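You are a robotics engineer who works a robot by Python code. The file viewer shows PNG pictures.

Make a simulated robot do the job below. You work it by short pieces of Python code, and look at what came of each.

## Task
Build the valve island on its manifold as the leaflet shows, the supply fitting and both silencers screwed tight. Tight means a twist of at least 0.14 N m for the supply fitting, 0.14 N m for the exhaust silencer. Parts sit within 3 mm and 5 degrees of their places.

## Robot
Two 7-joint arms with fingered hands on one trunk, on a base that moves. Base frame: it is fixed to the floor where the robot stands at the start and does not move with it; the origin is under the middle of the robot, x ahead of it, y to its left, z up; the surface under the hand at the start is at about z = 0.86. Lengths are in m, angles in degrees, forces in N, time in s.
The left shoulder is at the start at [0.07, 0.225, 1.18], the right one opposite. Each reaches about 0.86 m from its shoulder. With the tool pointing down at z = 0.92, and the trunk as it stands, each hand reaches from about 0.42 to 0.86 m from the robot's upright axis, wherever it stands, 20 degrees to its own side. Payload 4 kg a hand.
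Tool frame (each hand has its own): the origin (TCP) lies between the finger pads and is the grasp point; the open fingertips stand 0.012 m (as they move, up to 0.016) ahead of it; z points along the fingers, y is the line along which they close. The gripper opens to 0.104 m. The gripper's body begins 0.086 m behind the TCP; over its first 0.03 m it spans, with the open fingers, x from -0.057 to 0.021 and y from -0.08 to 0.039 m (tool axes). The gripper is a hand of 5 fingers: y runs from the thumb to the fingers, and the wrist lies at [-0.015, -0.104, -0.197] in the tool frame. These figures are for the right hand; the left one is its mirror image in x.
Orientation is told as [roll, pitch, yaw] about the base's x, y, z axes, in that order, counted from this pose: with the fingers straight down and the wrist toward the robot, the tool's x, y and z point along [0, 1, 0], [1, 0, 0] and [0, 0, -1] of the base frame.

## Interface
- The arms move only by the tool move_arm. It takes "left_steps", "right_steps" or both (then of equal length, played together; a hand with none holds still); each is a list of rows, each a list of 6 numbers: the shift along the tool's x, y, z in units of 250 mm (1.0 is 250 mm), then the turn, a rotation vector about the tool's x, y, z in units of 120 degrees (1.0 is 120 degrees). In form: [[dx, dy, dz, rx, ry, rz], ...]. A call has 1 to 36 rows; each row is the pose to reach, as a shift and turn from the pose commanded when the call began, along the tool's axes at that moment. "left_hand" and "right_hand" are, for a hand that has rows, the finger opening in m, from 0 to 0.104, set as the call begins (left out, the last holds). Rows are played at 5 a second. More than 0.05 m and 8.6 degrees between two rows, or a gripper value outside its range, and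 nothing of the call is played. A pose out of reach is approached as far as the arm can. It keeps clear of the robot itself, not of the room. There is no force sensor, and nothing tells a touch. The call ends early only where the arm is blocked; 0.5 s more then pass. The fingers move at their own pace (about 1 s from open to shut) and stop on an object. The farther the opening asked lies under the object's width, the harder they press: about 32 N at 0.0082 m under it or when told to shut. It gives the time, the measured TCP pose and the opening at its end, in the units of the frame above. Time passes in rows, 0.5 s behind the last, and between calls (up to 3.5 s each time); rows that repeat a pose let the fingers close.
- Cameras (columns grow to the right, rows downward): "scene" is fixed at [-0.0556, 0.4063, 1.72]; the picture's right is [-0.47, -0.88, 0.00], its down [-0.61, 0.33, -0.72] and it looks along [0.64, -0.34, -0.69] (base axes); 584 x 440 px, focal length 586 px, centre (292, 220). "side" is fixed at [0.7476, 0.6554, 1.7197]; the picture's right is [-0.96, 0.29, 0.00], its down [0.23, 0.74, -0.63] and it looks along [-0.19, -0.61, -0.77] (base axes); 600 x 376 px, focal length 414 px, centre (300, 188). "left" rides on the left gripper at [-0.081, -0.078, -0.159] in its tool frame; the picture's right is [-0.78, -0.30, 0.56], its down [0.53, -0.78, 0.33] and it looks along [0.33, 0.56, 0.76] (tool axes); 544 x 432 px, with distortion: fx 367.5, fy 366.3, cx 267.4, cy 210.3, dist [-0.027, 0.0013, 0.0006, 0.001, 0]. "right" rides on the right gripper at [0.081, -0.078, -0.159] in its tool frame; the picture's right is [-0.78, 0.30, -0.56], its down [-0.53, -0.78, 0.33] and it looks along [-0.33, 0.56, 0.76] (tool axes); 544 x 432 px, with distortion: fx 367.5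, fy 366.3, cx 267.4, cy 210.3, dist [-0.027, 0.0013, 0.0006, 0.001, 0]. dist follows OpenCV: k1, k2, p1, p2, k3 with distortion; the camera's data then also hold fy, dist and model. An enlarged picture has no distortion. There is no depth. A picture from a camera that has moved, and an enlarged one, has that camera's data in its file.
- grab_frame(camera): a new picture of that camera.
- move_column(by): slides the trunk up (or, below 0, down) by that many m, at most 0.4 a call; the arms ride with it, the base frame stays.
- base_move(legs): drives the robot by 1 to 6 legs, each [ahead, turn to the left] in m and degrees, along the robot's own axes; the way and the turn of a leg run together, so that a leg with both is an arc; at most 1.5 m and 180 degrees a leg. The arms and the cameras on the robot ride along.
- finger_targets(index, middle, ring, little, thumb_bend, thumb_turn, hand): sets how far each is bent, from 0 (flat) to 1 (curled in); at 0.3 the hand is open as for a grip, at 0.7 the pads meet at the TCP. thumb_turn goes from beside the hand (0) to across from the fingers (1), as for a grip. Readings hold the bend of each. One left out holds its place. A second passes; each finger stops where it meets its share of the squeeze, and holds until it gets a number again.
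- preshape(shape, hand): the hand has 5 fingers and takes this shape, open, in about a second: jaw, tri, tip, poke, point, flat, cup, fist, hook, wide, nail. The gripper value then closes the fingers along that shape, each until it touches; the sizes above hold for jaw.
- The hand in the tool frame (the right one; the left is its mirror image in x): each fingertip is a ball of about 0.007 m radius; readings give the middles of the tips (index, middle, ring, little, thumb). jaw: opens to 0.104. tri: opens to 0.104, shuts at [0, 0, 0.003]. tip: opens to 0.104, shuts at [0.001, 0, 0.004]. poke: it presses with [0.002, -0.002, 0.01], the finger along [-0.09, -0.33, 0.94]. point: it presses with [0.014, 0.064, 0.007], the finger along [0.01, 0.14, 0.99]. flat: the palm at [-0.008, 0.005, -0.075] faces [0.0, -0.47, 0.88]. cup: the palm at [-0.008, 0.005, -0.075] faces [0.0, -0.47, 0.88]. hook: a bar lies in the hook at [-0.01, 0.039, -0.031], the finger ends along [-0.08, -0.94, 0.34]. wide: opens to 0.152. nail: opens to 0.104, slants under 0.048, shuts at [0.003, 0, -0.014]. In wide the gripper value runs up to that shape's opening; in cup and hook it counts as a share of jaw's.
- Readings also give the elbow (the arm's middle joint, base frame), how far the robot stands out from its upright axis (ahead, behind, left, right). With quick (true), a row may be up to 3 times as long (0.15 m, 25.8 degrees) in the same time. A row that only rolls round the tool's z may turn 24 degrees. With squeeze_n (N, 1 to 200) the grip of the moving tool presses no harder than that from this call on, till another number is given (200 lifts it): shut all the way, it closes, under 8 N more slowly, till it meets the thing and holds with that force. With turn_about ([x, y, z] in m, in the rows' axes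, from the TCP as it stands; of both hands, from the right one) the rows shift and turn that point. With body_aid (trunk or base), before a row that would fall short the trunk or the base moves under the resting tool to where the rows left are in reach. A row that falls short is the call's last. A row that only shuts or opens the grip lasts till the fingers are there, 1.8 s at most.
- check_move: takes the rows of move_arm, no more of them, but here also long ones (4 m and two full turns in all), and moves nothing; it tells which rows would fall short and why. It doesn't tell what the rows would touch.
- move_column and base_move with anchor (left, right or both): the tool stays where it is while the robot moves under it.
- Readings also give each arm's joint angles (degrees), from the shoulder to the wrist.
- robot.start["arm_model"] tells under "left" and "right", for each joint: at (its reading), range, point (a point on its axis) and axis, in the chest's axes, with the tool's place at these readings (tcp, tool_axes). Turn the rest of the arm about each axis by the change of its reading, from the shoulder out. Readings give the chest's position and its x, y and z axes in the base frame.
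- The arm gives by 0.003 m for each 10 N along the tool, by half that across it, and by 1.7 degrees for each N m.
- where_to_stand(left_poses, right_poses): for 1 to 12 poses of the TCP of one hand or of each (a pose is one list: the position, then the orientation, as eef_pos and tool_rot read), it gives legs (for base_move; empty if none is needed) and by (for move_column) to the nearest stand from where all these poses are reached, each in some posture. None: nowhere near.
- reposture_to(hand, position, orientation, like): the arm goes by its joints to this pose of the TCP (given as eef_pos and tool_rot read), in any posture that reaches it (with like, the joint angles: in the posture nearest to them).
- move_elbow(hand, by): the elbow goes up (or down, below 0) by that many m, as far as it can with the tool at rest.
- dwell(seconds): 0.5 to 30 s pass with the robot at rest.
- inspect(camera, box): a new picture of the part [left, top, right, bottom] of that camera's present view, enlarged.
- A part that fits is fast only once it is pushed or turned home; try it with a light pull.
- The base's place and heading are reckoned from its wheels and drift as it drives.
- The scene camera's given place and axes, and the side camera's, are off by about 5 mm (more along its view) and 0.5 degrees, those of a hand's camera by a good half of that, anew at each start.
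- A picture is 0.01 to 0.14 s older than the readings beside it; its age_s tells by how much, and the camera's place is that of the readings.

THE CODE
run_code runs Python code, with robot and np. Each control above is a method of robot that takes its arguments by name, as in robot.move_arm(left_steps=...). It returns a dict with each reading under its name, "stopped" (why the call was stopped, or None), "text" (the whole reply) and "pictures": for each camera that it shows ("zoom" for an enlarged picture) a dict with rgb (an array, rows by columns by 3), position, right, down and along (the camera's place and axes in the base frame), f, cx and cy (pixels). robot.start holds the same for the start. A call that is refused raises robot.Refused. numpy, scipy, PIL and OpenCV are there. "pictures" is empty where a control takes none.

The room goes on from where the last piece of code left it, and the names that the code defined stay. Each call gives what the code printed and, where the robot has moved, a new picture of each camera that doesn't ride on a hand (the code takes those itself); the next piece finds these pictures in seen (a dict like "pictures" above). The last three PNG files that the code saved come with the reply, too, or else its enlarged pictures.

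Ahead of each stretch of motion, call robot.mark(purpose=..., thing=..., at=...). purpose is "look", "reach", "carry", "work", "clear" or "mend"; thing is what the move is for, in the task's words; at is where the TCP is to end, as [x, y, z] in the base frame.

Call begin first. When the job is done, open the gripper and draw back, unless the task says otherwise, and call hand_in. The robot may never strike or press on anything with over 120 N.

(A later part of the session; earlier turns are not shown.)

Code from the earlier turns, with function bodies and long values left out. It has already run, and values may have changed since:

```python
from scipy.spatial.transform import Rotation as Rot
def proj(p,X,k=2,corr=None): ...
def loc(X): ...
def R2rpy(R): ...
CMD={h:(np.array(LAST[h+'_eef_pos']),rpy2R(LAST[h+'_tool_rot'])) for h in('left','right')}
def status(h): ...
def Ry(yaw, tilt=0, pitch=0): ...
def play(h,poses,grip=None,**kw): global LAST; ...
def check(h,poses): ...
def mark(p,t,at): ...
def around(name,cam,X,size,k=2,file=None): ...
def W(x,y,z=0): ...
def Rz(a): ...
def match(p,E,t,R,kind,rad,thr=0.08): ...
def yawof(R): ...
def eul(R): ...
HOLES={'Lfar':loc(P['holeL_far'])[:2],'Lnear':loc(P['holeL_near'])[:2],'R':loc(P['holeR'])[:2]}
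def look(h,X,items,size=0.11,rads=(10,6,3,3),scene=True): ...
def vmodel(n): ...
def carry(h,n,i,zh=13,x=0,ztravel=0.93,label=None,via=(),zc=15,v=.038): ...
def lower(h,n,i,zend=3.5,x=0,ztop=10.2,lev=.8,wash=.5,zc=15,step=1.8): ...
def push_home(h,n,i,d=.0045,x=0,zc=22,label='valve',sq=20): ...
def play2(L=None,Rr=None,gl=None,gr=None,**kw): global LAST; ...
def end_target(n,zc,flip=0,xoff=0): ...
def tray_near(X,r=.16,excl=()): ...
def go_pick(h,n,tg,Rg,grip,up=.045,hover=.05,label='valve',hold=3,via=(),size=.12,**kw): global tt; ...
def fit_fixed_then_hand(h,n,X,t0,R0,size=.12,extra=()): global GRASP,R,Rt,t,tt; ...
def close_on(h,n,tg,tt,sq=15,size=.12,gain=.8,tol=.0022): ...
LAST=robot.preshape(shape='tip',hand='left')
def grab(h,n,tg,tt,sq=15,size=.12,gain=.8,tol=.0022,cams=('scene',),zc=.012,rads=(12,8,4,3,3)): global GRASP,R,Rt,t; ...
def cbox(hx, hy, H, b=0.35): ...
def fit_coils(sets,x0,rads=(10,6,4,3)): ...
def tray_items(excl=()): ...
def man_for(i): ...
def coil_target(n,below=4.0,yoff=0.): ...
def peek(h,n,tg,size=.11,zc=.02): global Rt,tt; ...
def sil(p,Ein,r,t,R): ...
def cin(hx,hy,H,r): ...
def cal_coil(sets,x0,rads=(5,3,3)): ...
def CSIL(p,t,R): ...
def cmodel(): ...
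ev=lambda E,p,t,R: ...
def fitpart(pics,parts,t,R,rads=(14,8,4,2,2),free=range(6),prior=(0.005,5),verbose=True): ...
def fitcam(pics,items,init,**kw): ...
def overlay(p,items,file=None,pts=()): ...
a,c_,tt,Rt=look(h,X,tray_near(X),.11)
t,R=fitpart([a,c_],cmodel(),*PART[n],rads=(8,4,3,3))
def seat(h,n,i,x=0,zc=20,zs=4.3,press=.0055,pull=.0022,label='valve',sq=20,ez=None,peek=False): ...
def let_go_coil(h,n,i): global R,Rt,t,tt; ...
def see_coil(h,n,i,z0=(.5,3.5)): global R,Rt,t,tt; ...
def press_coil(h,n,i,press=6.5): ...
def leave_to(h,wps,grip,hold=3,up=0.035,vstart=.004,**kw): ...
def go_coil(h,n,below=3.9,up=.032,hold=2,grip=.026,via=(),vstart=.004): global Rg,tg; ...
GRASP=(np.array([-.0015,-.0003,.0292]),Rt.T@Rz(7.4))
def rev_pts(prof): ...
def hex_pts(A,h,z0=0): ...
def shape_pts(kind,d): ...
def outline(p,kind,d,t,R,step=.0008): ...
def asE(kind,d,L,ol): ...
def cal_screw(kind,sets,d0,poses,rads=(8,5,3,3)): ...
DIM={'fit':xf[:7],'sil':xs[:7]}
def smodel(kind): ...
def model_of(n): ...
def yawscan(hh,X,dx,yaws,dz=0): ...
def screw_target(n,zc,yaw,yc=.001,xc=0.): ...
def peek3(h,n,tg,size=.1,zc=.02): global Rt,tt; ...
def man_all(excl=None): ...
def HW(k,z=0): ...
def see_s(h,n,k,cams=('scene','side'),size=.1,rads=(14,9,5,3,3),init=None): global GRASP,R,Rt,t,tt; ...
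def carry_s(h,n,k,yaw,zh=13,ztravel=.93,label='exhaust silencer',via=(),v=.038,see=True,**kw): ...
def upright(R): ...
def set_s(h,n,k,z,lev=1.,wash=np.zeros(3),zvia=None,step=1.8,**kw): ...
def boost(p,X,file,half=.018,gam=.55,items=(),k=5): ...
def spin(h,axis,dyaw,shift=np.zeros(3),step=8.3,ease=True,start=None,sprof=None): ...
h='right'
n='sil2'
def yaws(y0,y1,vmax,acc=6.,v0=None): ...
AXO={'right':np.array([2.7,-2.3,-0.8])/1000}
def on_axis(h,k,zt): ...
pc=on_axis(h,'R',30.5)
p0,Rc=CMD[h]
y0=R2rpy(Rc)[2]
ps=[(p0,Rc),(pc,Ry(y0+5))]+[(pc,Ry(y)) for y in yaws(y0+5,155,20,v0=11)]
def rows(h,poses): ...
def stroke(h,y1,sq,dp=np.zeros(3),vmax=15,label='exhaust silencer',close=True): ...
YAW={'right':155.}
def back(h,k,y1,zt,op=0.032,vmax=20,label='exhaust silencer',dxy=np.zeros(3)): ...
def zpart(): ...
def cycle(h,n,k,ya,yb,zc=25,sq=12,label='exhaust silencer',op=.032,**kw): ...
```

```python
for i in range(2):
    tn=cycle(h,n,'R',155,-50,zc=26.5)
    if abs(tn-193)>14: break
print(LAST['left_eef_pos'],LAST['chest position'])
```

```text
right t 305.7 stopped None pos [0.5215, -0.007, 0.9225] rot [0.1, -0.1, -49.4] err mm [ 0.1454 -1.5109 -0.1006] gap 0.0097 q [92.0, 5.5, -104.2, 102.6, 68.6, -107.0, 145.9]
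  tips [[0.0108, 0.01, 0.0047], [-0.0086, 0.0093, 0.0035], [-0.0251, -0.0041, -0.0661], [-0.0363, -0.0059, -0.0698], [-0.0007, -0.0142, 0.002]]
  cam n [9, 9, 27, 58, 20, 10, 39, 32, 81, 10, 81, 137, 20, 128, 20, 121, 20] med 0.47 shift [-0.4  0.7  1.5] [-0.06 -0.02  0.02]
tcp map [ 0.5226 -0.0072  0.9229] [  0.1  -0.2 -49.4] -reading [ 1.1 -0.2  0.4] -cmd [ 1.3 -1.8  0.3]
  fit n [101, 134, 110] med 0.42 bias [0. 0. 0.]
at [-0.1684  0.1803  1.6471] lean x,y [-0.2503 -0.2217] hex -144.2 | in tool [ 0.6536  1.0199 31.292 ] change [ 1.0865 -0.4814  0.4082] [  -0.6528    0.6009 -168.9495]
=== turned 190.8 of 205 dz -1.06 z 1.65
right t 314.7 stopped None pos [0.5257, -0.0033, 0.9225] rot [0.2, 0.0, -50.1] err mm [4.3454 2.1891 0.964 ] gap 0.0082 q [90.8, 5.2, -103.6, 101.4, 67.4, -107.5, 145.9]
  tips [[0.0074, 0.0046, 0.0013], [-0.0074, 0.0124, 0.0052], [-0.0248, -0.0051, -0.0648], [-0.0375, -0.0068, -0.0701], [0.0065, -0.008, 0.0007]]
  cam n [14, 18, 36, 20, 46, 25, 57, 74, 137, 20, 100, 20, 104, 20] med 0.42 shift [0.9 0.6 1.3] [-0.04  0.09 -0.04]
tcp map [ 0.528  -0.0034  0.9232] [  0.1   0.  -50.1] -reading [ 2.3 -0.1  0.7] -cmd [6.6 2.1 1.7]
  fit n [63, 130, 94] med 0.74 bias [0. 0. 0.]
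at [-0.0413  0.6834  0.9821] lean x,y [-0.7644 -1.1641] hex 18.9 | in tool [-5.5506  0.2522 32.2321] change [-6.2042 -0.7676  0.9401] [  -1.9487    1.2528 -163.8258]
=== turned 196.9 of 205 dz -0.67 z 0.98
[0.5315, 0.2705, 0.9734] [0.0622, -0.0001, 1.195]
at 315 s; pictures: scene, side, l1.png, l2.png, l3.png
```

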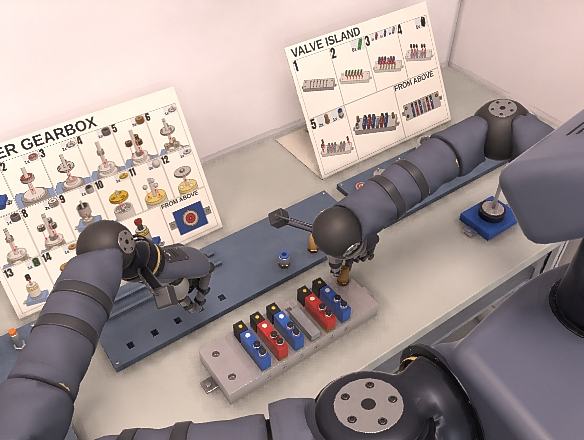

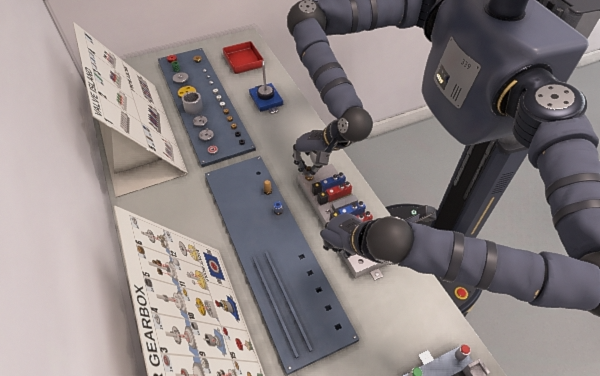

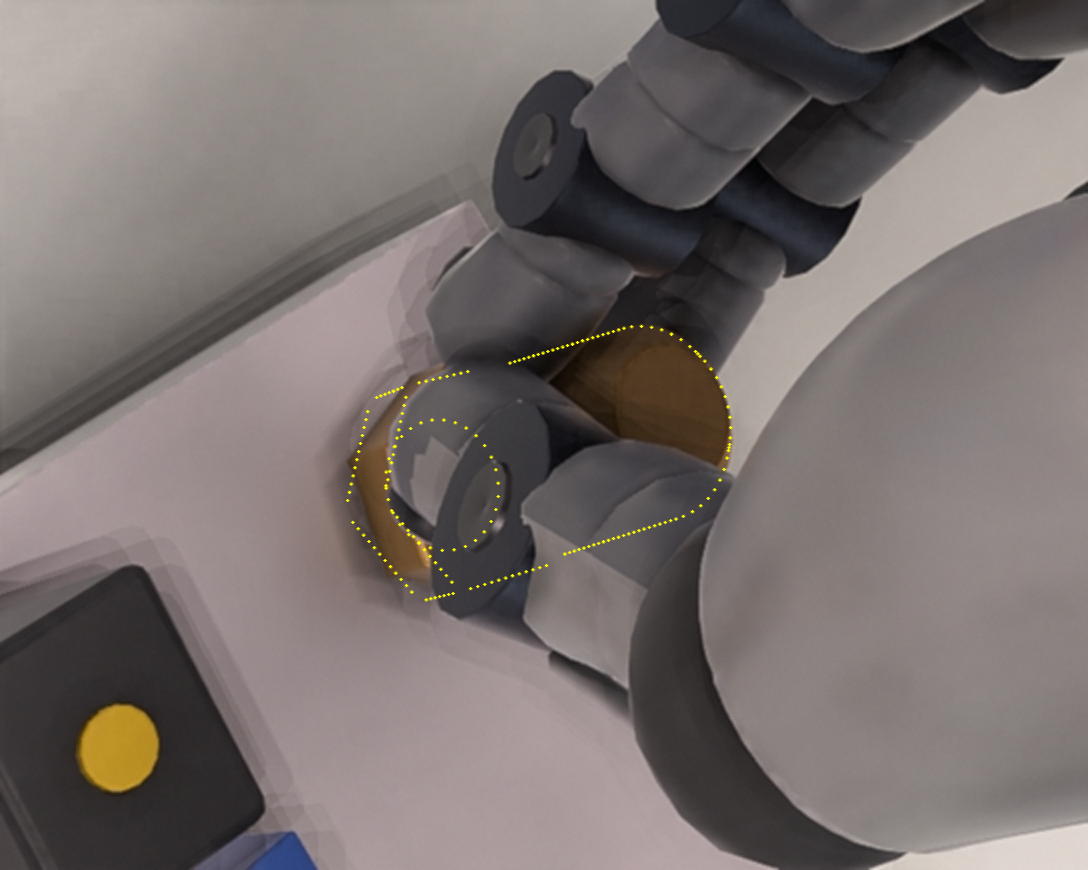

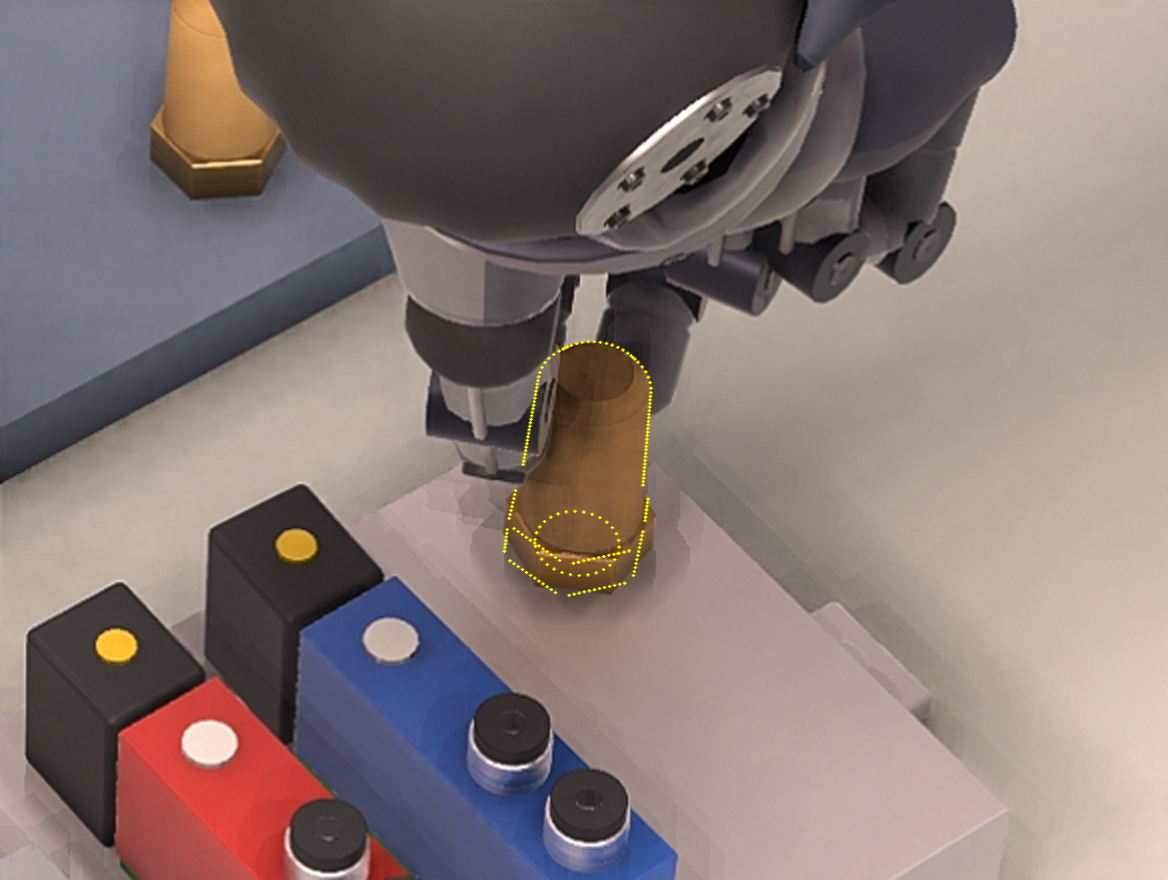

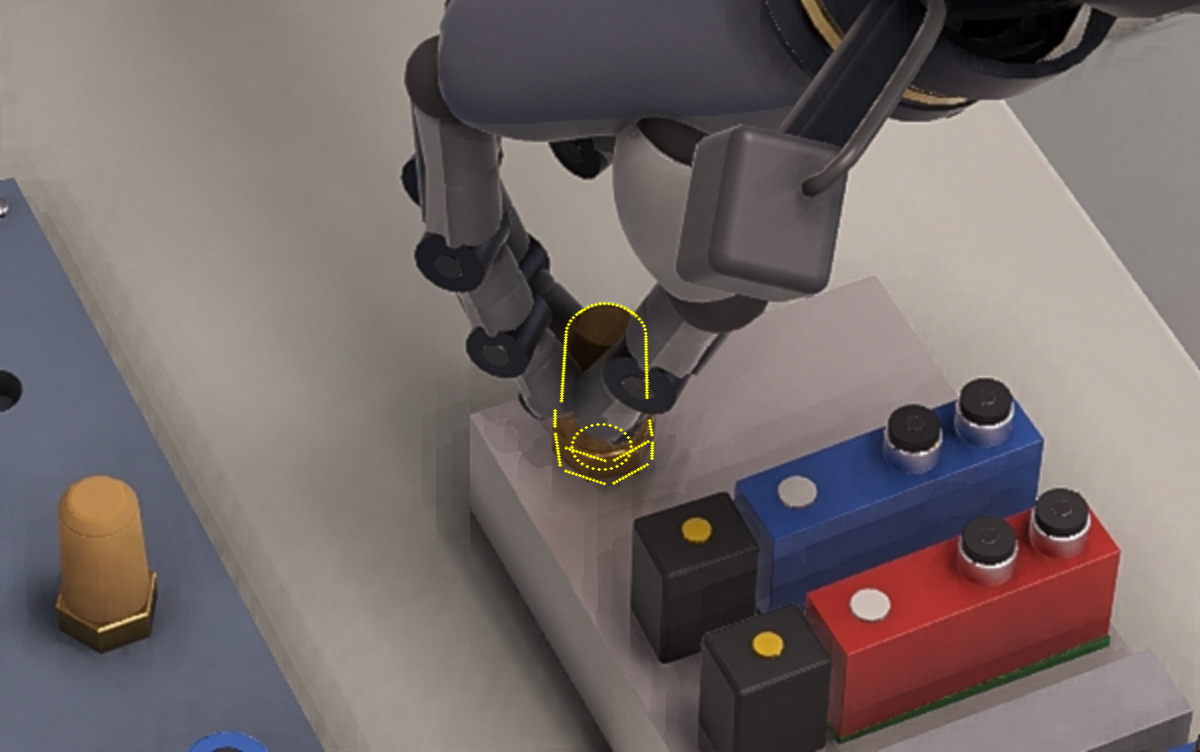

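```python
print(DIM)
X=HW('R',8)
c_=around('a_c','scene',X,.07,file='l1.png'); s_=around('a_s','side',X,.07,file='l2.png'); a=around('a_l','right',X,.06,file='l3.png')
```

```text
{'fit': array([19.85,  7.55,  9.85, 26.  ,  9.4 , 29.75,  4.95]), 'sil': array([19.885 ,  7.5138,  9.4698, 35.6129,  8.4601, 39.1918,  4.8914])}
at 315 s; pictures: l1.png, l2.png, l3.png
```

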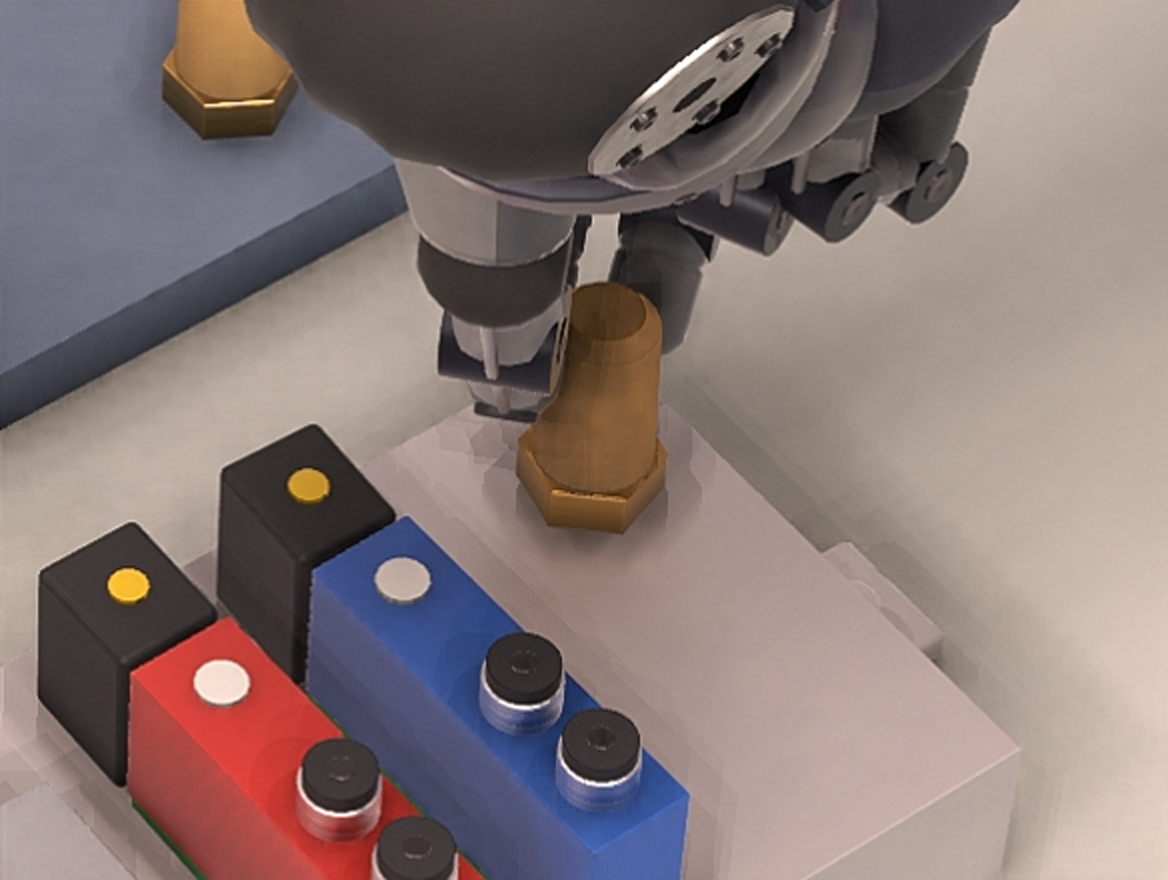

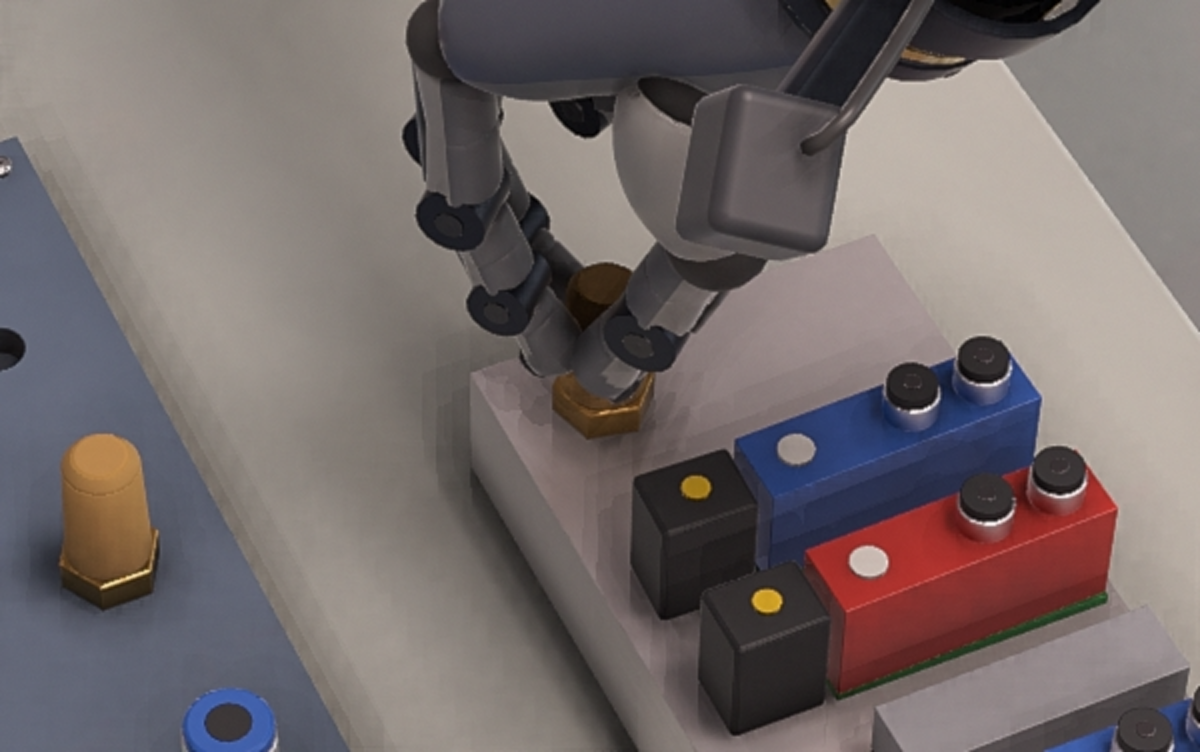

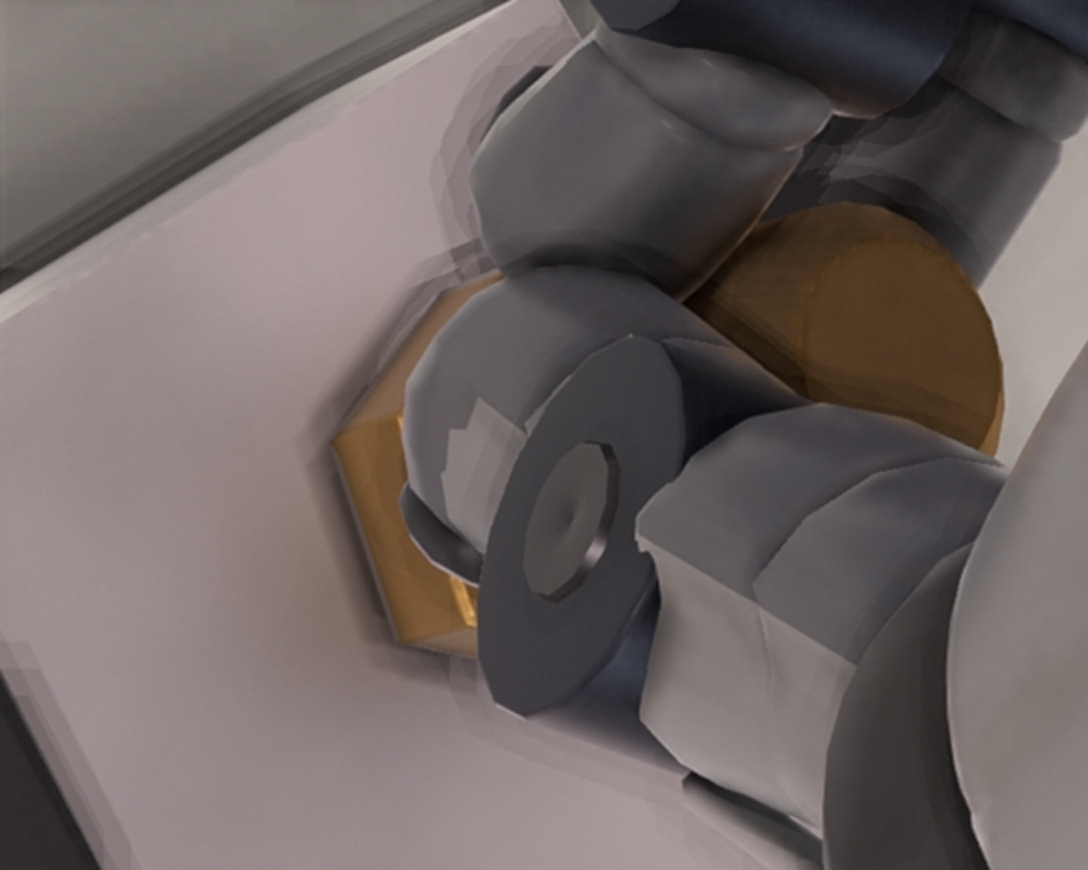

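```python
AXP={'R':W(HOLES['R'][0]-.25,HOLES['R'][1]+.15,0)}
def edge_score(p,n,t_,R_):
    E=ev(model_of(n)[0][0],p,t_,R_); E=E[E[:,2]<0.0078]
    i,q,nn=match(p,E,t_,R_,'rgb',2,thr=.05)
    if len(i)==0: return 0
    d=np.sum((proj(p,t_+E[i,:3]@R_.T,1)-q)*nn,1); return np.exp(-.5*(d/.9)**2).sum()
def hexscan(pics,n,k,z0,verbose=True):
    A=np.arange(0,60,3.); best=[]
    for z in (z0-.4,z0,z0+.4):
        best+=[(sum(edge_score(p,n,AXP[k]+[0,0,z/1000],Rz(a_)) for p in pics),a_,z) for a_ in A]
    best.sort(reverse=True)
    if verbose: print([(round(s_,0),a_,round(z,1)) for s_,a_,z in best[:5]])
    _,a_,z=best[0]; return fitpart(pics,model_of(n),AXP[k]+[0,0,z/1000],Rz(a_),rads=(3,2,2),free=[2,5],verbose=False)
def see_h(h,n,k,z0,cams=('scene','side'),size=.09,show=True):
    global t,R,tt,Rt,GRASP
    X=HW(k,18); a,c_,tt,Rt=look(h,X,man_all(k),size); s_=around('a_s','side',X,size); pics=[a]+[{'scene':c_,'side':s_}[c] for c in cams]
    t,R=hexscan(pics,n,k,z0); GRASP=(Rt.T@(t-tt),Rt.T@R)
    print('z',round(zpart(),2),'hex',round(yawof(R)%60,1),'in tool',GRASP[0]*1000)
    if show:
        for j,p in enumerate([a,c_,s_]): overlay(p,[(E,kk,t,R) for E,kk in model_of(n)],'l%d.png'%(j+1))
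see_h(h,n,'R',1.0)
```

```text
cam n [11, 30, 20, 46, 26, 56, 75, 138, 20, 100, 20, 104, 20] med 0.41 shift [0.6 0.4 0.9] [-0.05  0.08 -0.02]
tcp map [ 0.528  -0.0034  0.9232] [  0.1   0.  -50.1] -reading [ 2.3 -0.1  0.7] -cmd [6.6 2.1 1.7]
[(np.float64(183.0), np.float64(54.0), 1.0), (np.float64(177.0), np.float64(54.0), 1.4), (np.float64(175.0), np.float64(57.0), 1.4), (np.float64(174.0), np.float64(57.0), 1.0), (np.float64(172.0), np.float64(51.0), 1.0)]
z 1.15 hex 54.5 in tool [-6.0296  0.5777 32.0725]
at 315 s; pictures: l1.png, l2.png, l3.png
```

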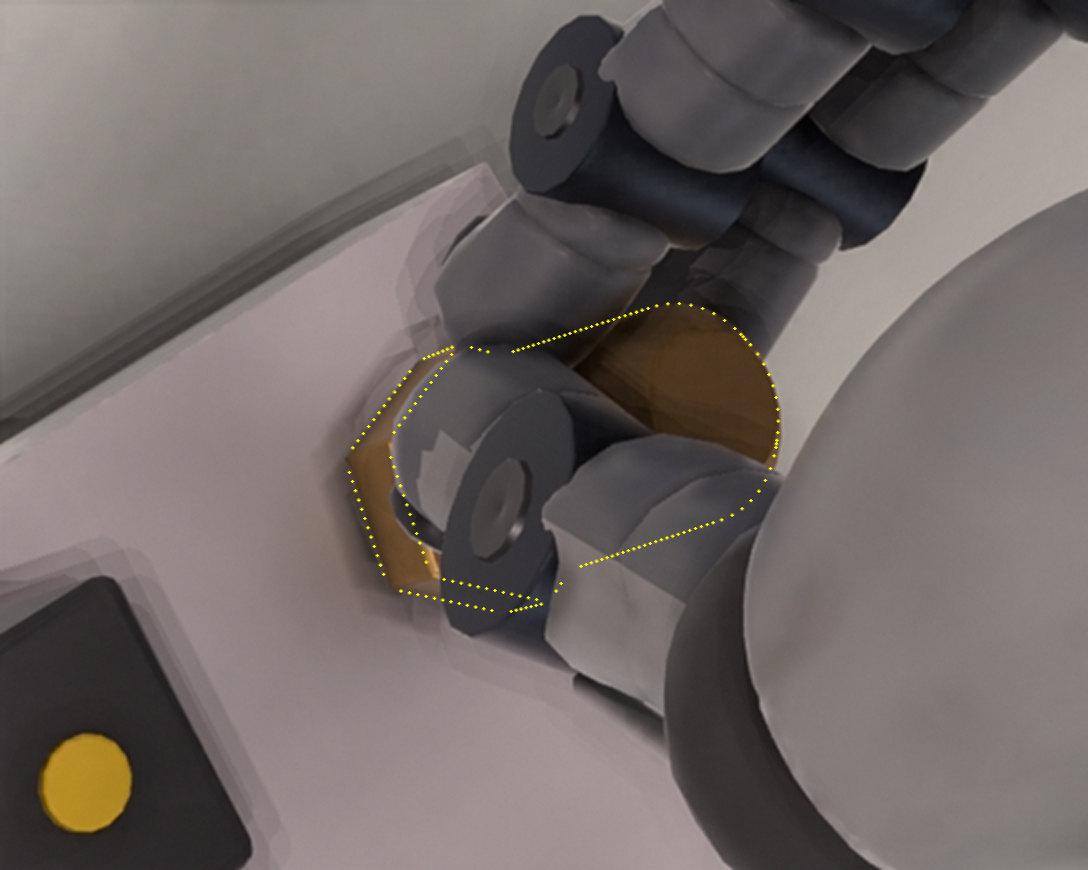

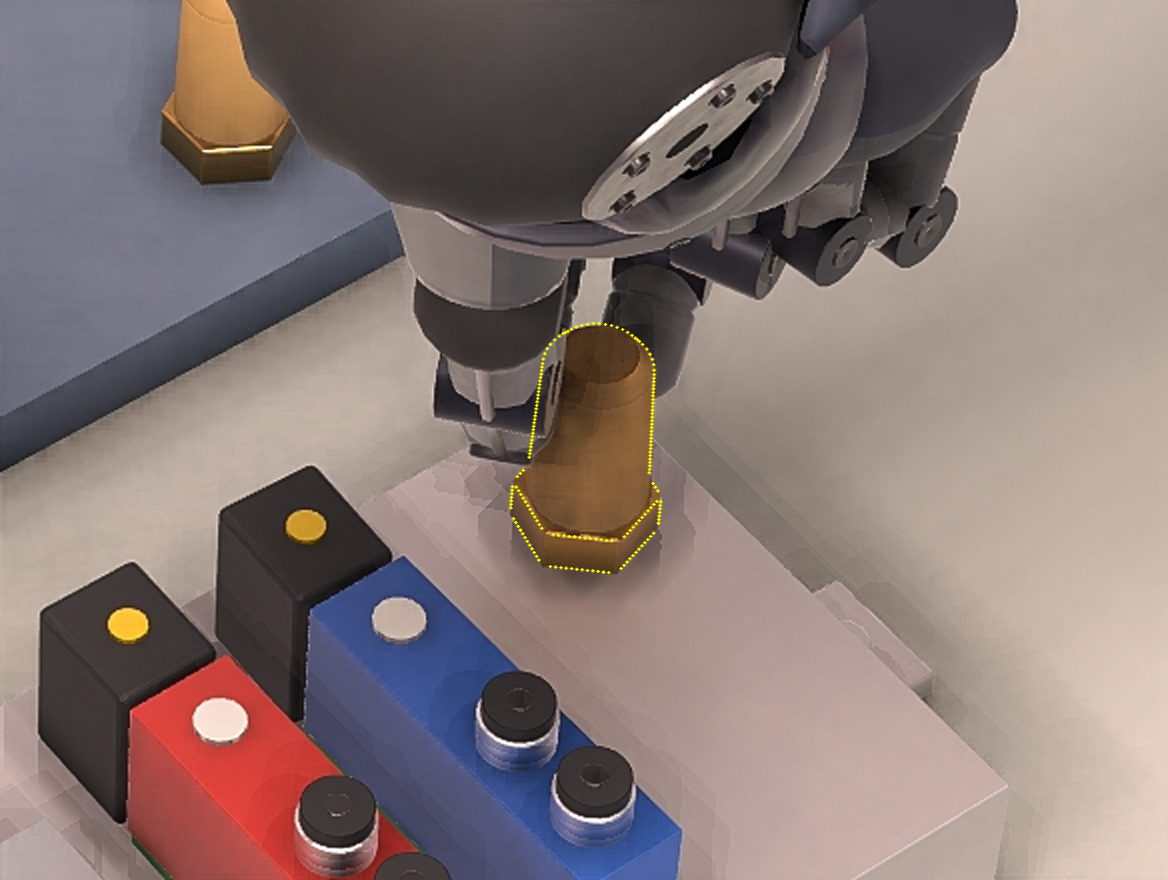

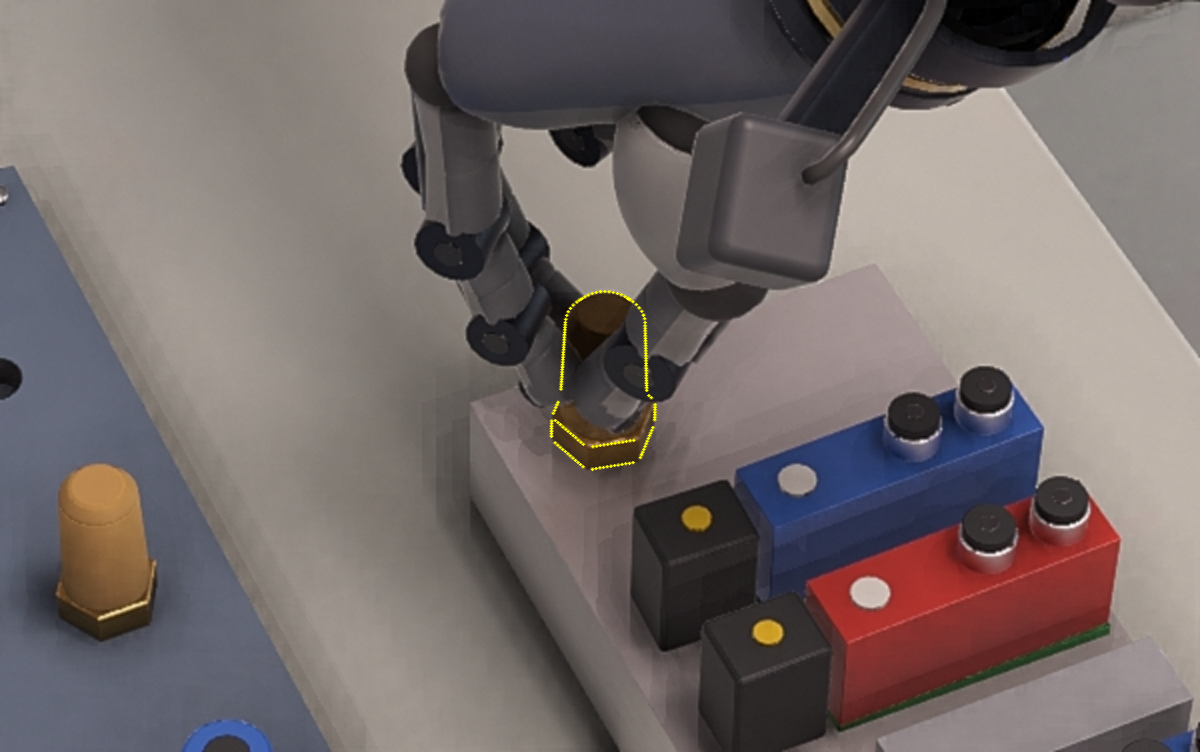

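```python
AXO['right']=np.array([1.6,-1.2,0.])/1000
back(h,'R',25,1.1+25.5,vmax=15); status(h); see_h(h,n,'R',1.1)
```

```text
right t 317.4 stopped None pos [0.5234, -0.0063, 0.9201] rot [0.0, -0.1, 25.2] err mm [0.9454 0.2891 0.    ] gap 0.0331 q [99.0, 26.0, -114.3, 120.4, 46.5, -59.8, 86.3]
  tips [[0.0087, 0.0229, 0.0046], [-0.008, 0.0226, 0.0044], [-0.0252, -0.0066, -0.0559], [-0.0365, -0.0078, -0.062], [0.0002, -0.0235, 0.0032]]
  cam n [17, 20, 20, 8, 28, 63, 11, 40, 196, 207, 224, 20, 111, 20, 27, 23, 125, 87, 179, 20, 50, 50, 20, 74, 97, 20, 138, 20, 118, 20, 114, 20, 38] med 0.39 shift [-2.3 -1.2 -0.8] [-0.47  0.15  0.06]
tcp map [ 0.523  -0.008   0.9194] [-0.4  0.2 25.3] -reading [-0.4 -1.7 -0.7] -cmd [ 0.6 -1.4 -0.7]
[(np.float64(186.0), np.float64(54.0), 0.7), (np.float64(177.0), np.float64(57.0), 0.7), (np.float64(175.0), np.float64(51.0), 1.1), (np.float64(174.0), np.float64(54.0), 1.1), (np.float64(172.0), np.float64(48.0), 1.5)]
z 0.97 hex 54.6 in tool [ 0.1005  0.9414 28.3743]
at 317 s; pictures: scene, side, l1.png, l2.png, l3.png
```

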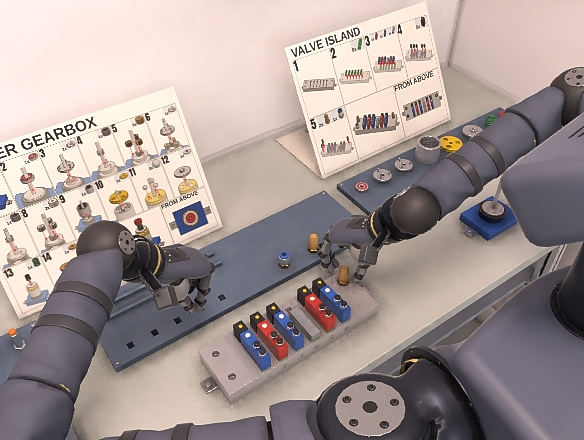

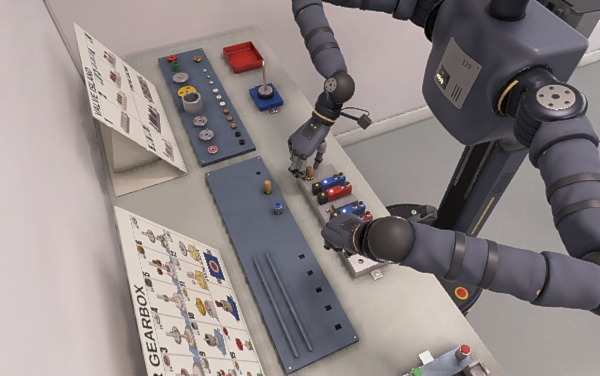

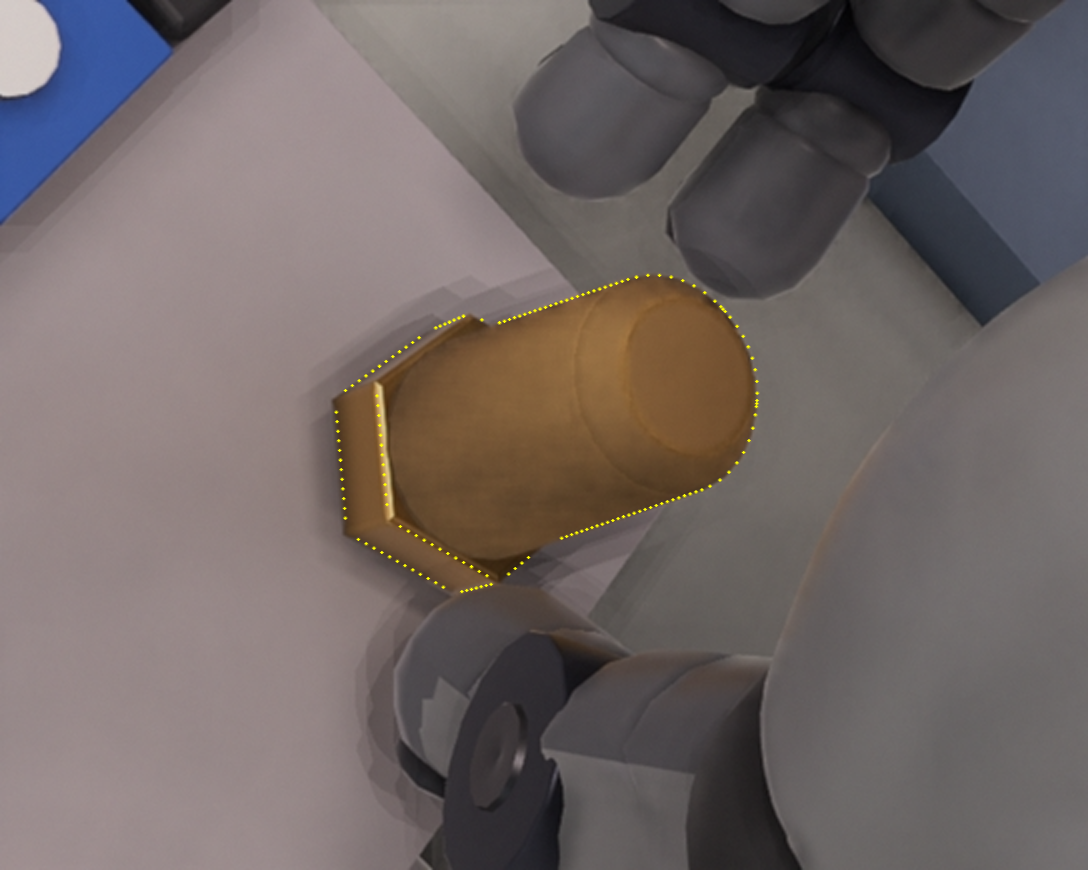

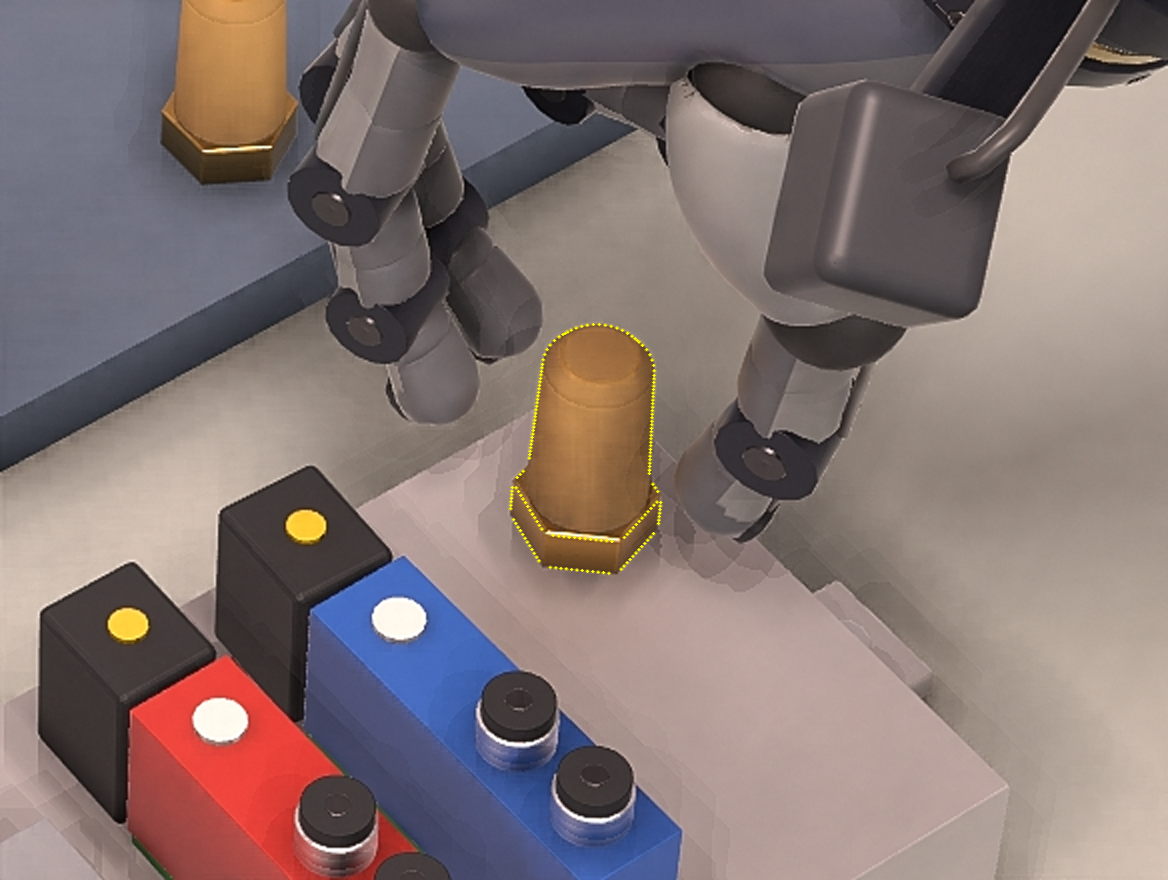

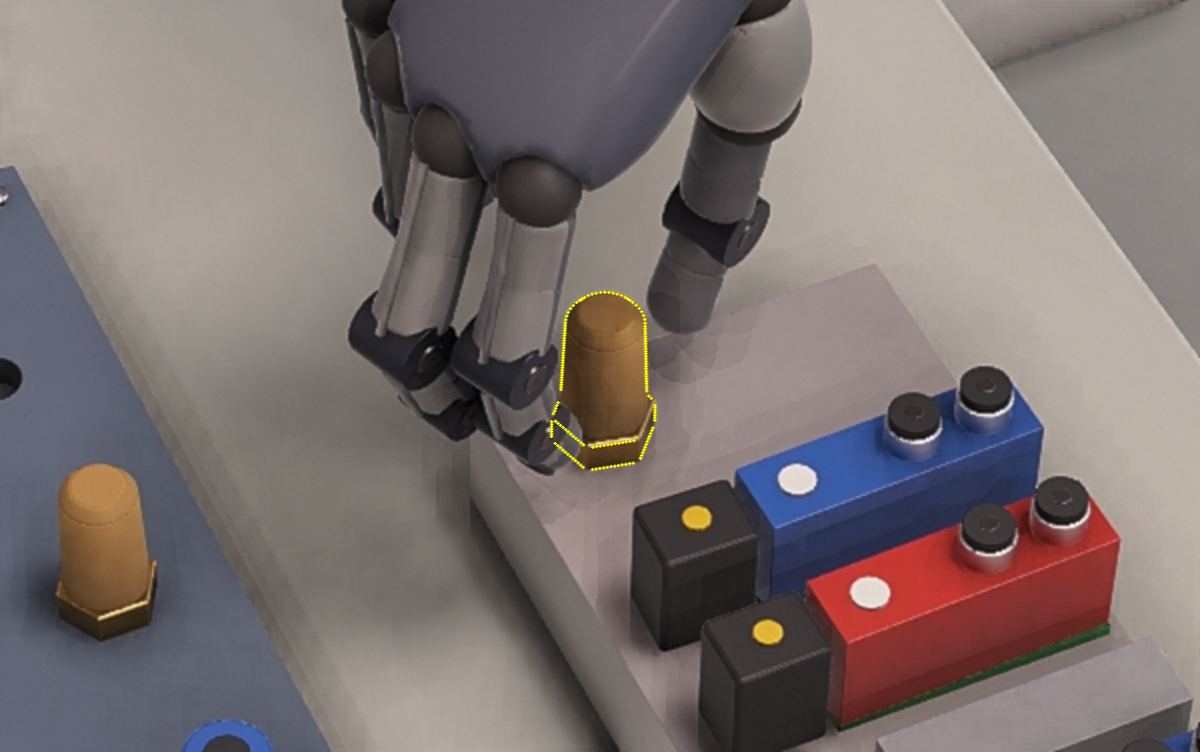

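```python
def snug(h,y1,sq,label='exhaust silencer',step=5.,close=True,dp=np.zeros(3)):
    p0,Rc=CMD[h]; y0=YAW[h]; m=int(np.ceil(abs(y1-y0)/step)); ys=np.linspace(y0,y1,m+1)[1:]
    ps=([(p0,Rc)] if close else [])+[(p0+dp*(y-y0)/(y1-y0),Ry(y)) for y in ys]
    c=check(h,ps); assert c.startswith('every row'),c
    mark('work',label,ps[-1][0]); play(h,ps,0.0,squeeze_n=sq); YAW[h]=y1; status(h)
snug(h,-3,30); see_h(h,n,'R',1.0)
```

```text
right t 320.2 stopped None pos [0.5234, -0.0059, 0.9203] rot [-0.3, -0.1, -3.0] err mm [0.9454 0.6891 0.2   ] gap 0.0065 q [96.7, 17.3, -111.0, 118.0, 50.4, -82.0, 111.9]
  tips [[0.0101, 0.0077, 0.0027], [-0.0088, 0.0102, 0.0043], [-0.0248, -0.005, -0.0649], [-0.0366, -0.0057, -0.0703], [-0.0042, -0.0123, 0.0031]]
  cam n [15, 27, 27, 41, 13, 28, 50, 66, 179, 238, 20, 157, 265, 20, 112, 20, 55, 20, 29, 17, 21, 15, 17, 58, 9, 41, 20] med 0.34 shift [-1.5 -0.1 -0.5] [0.07 0.15 0.13]
tcp map [ 0.5231 -0.0068  0.9196] [-0.2  0.1 -2.9] -reading [-0.3 -0.9 -0.7] -cmd [ 0.6 -0.3 -0.5]
[(np.float64(181.0), np.float64(54.0), 0.6), (np.float64(179.0), np.float64(54.0), 1.0), (np.float64(178.0), np.float64(57.0), 1.0), (np.float64(177.0), np.float64(48.0), 1.0), (np.float64(174.0), np.float64(51.0), 1.0)]
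z 1.08 hex 54.3 in tool [-0.6791  0.7735 28.5052]
at 320 s; pictures: scene, side, l1.png, l2.png, l3.png
```

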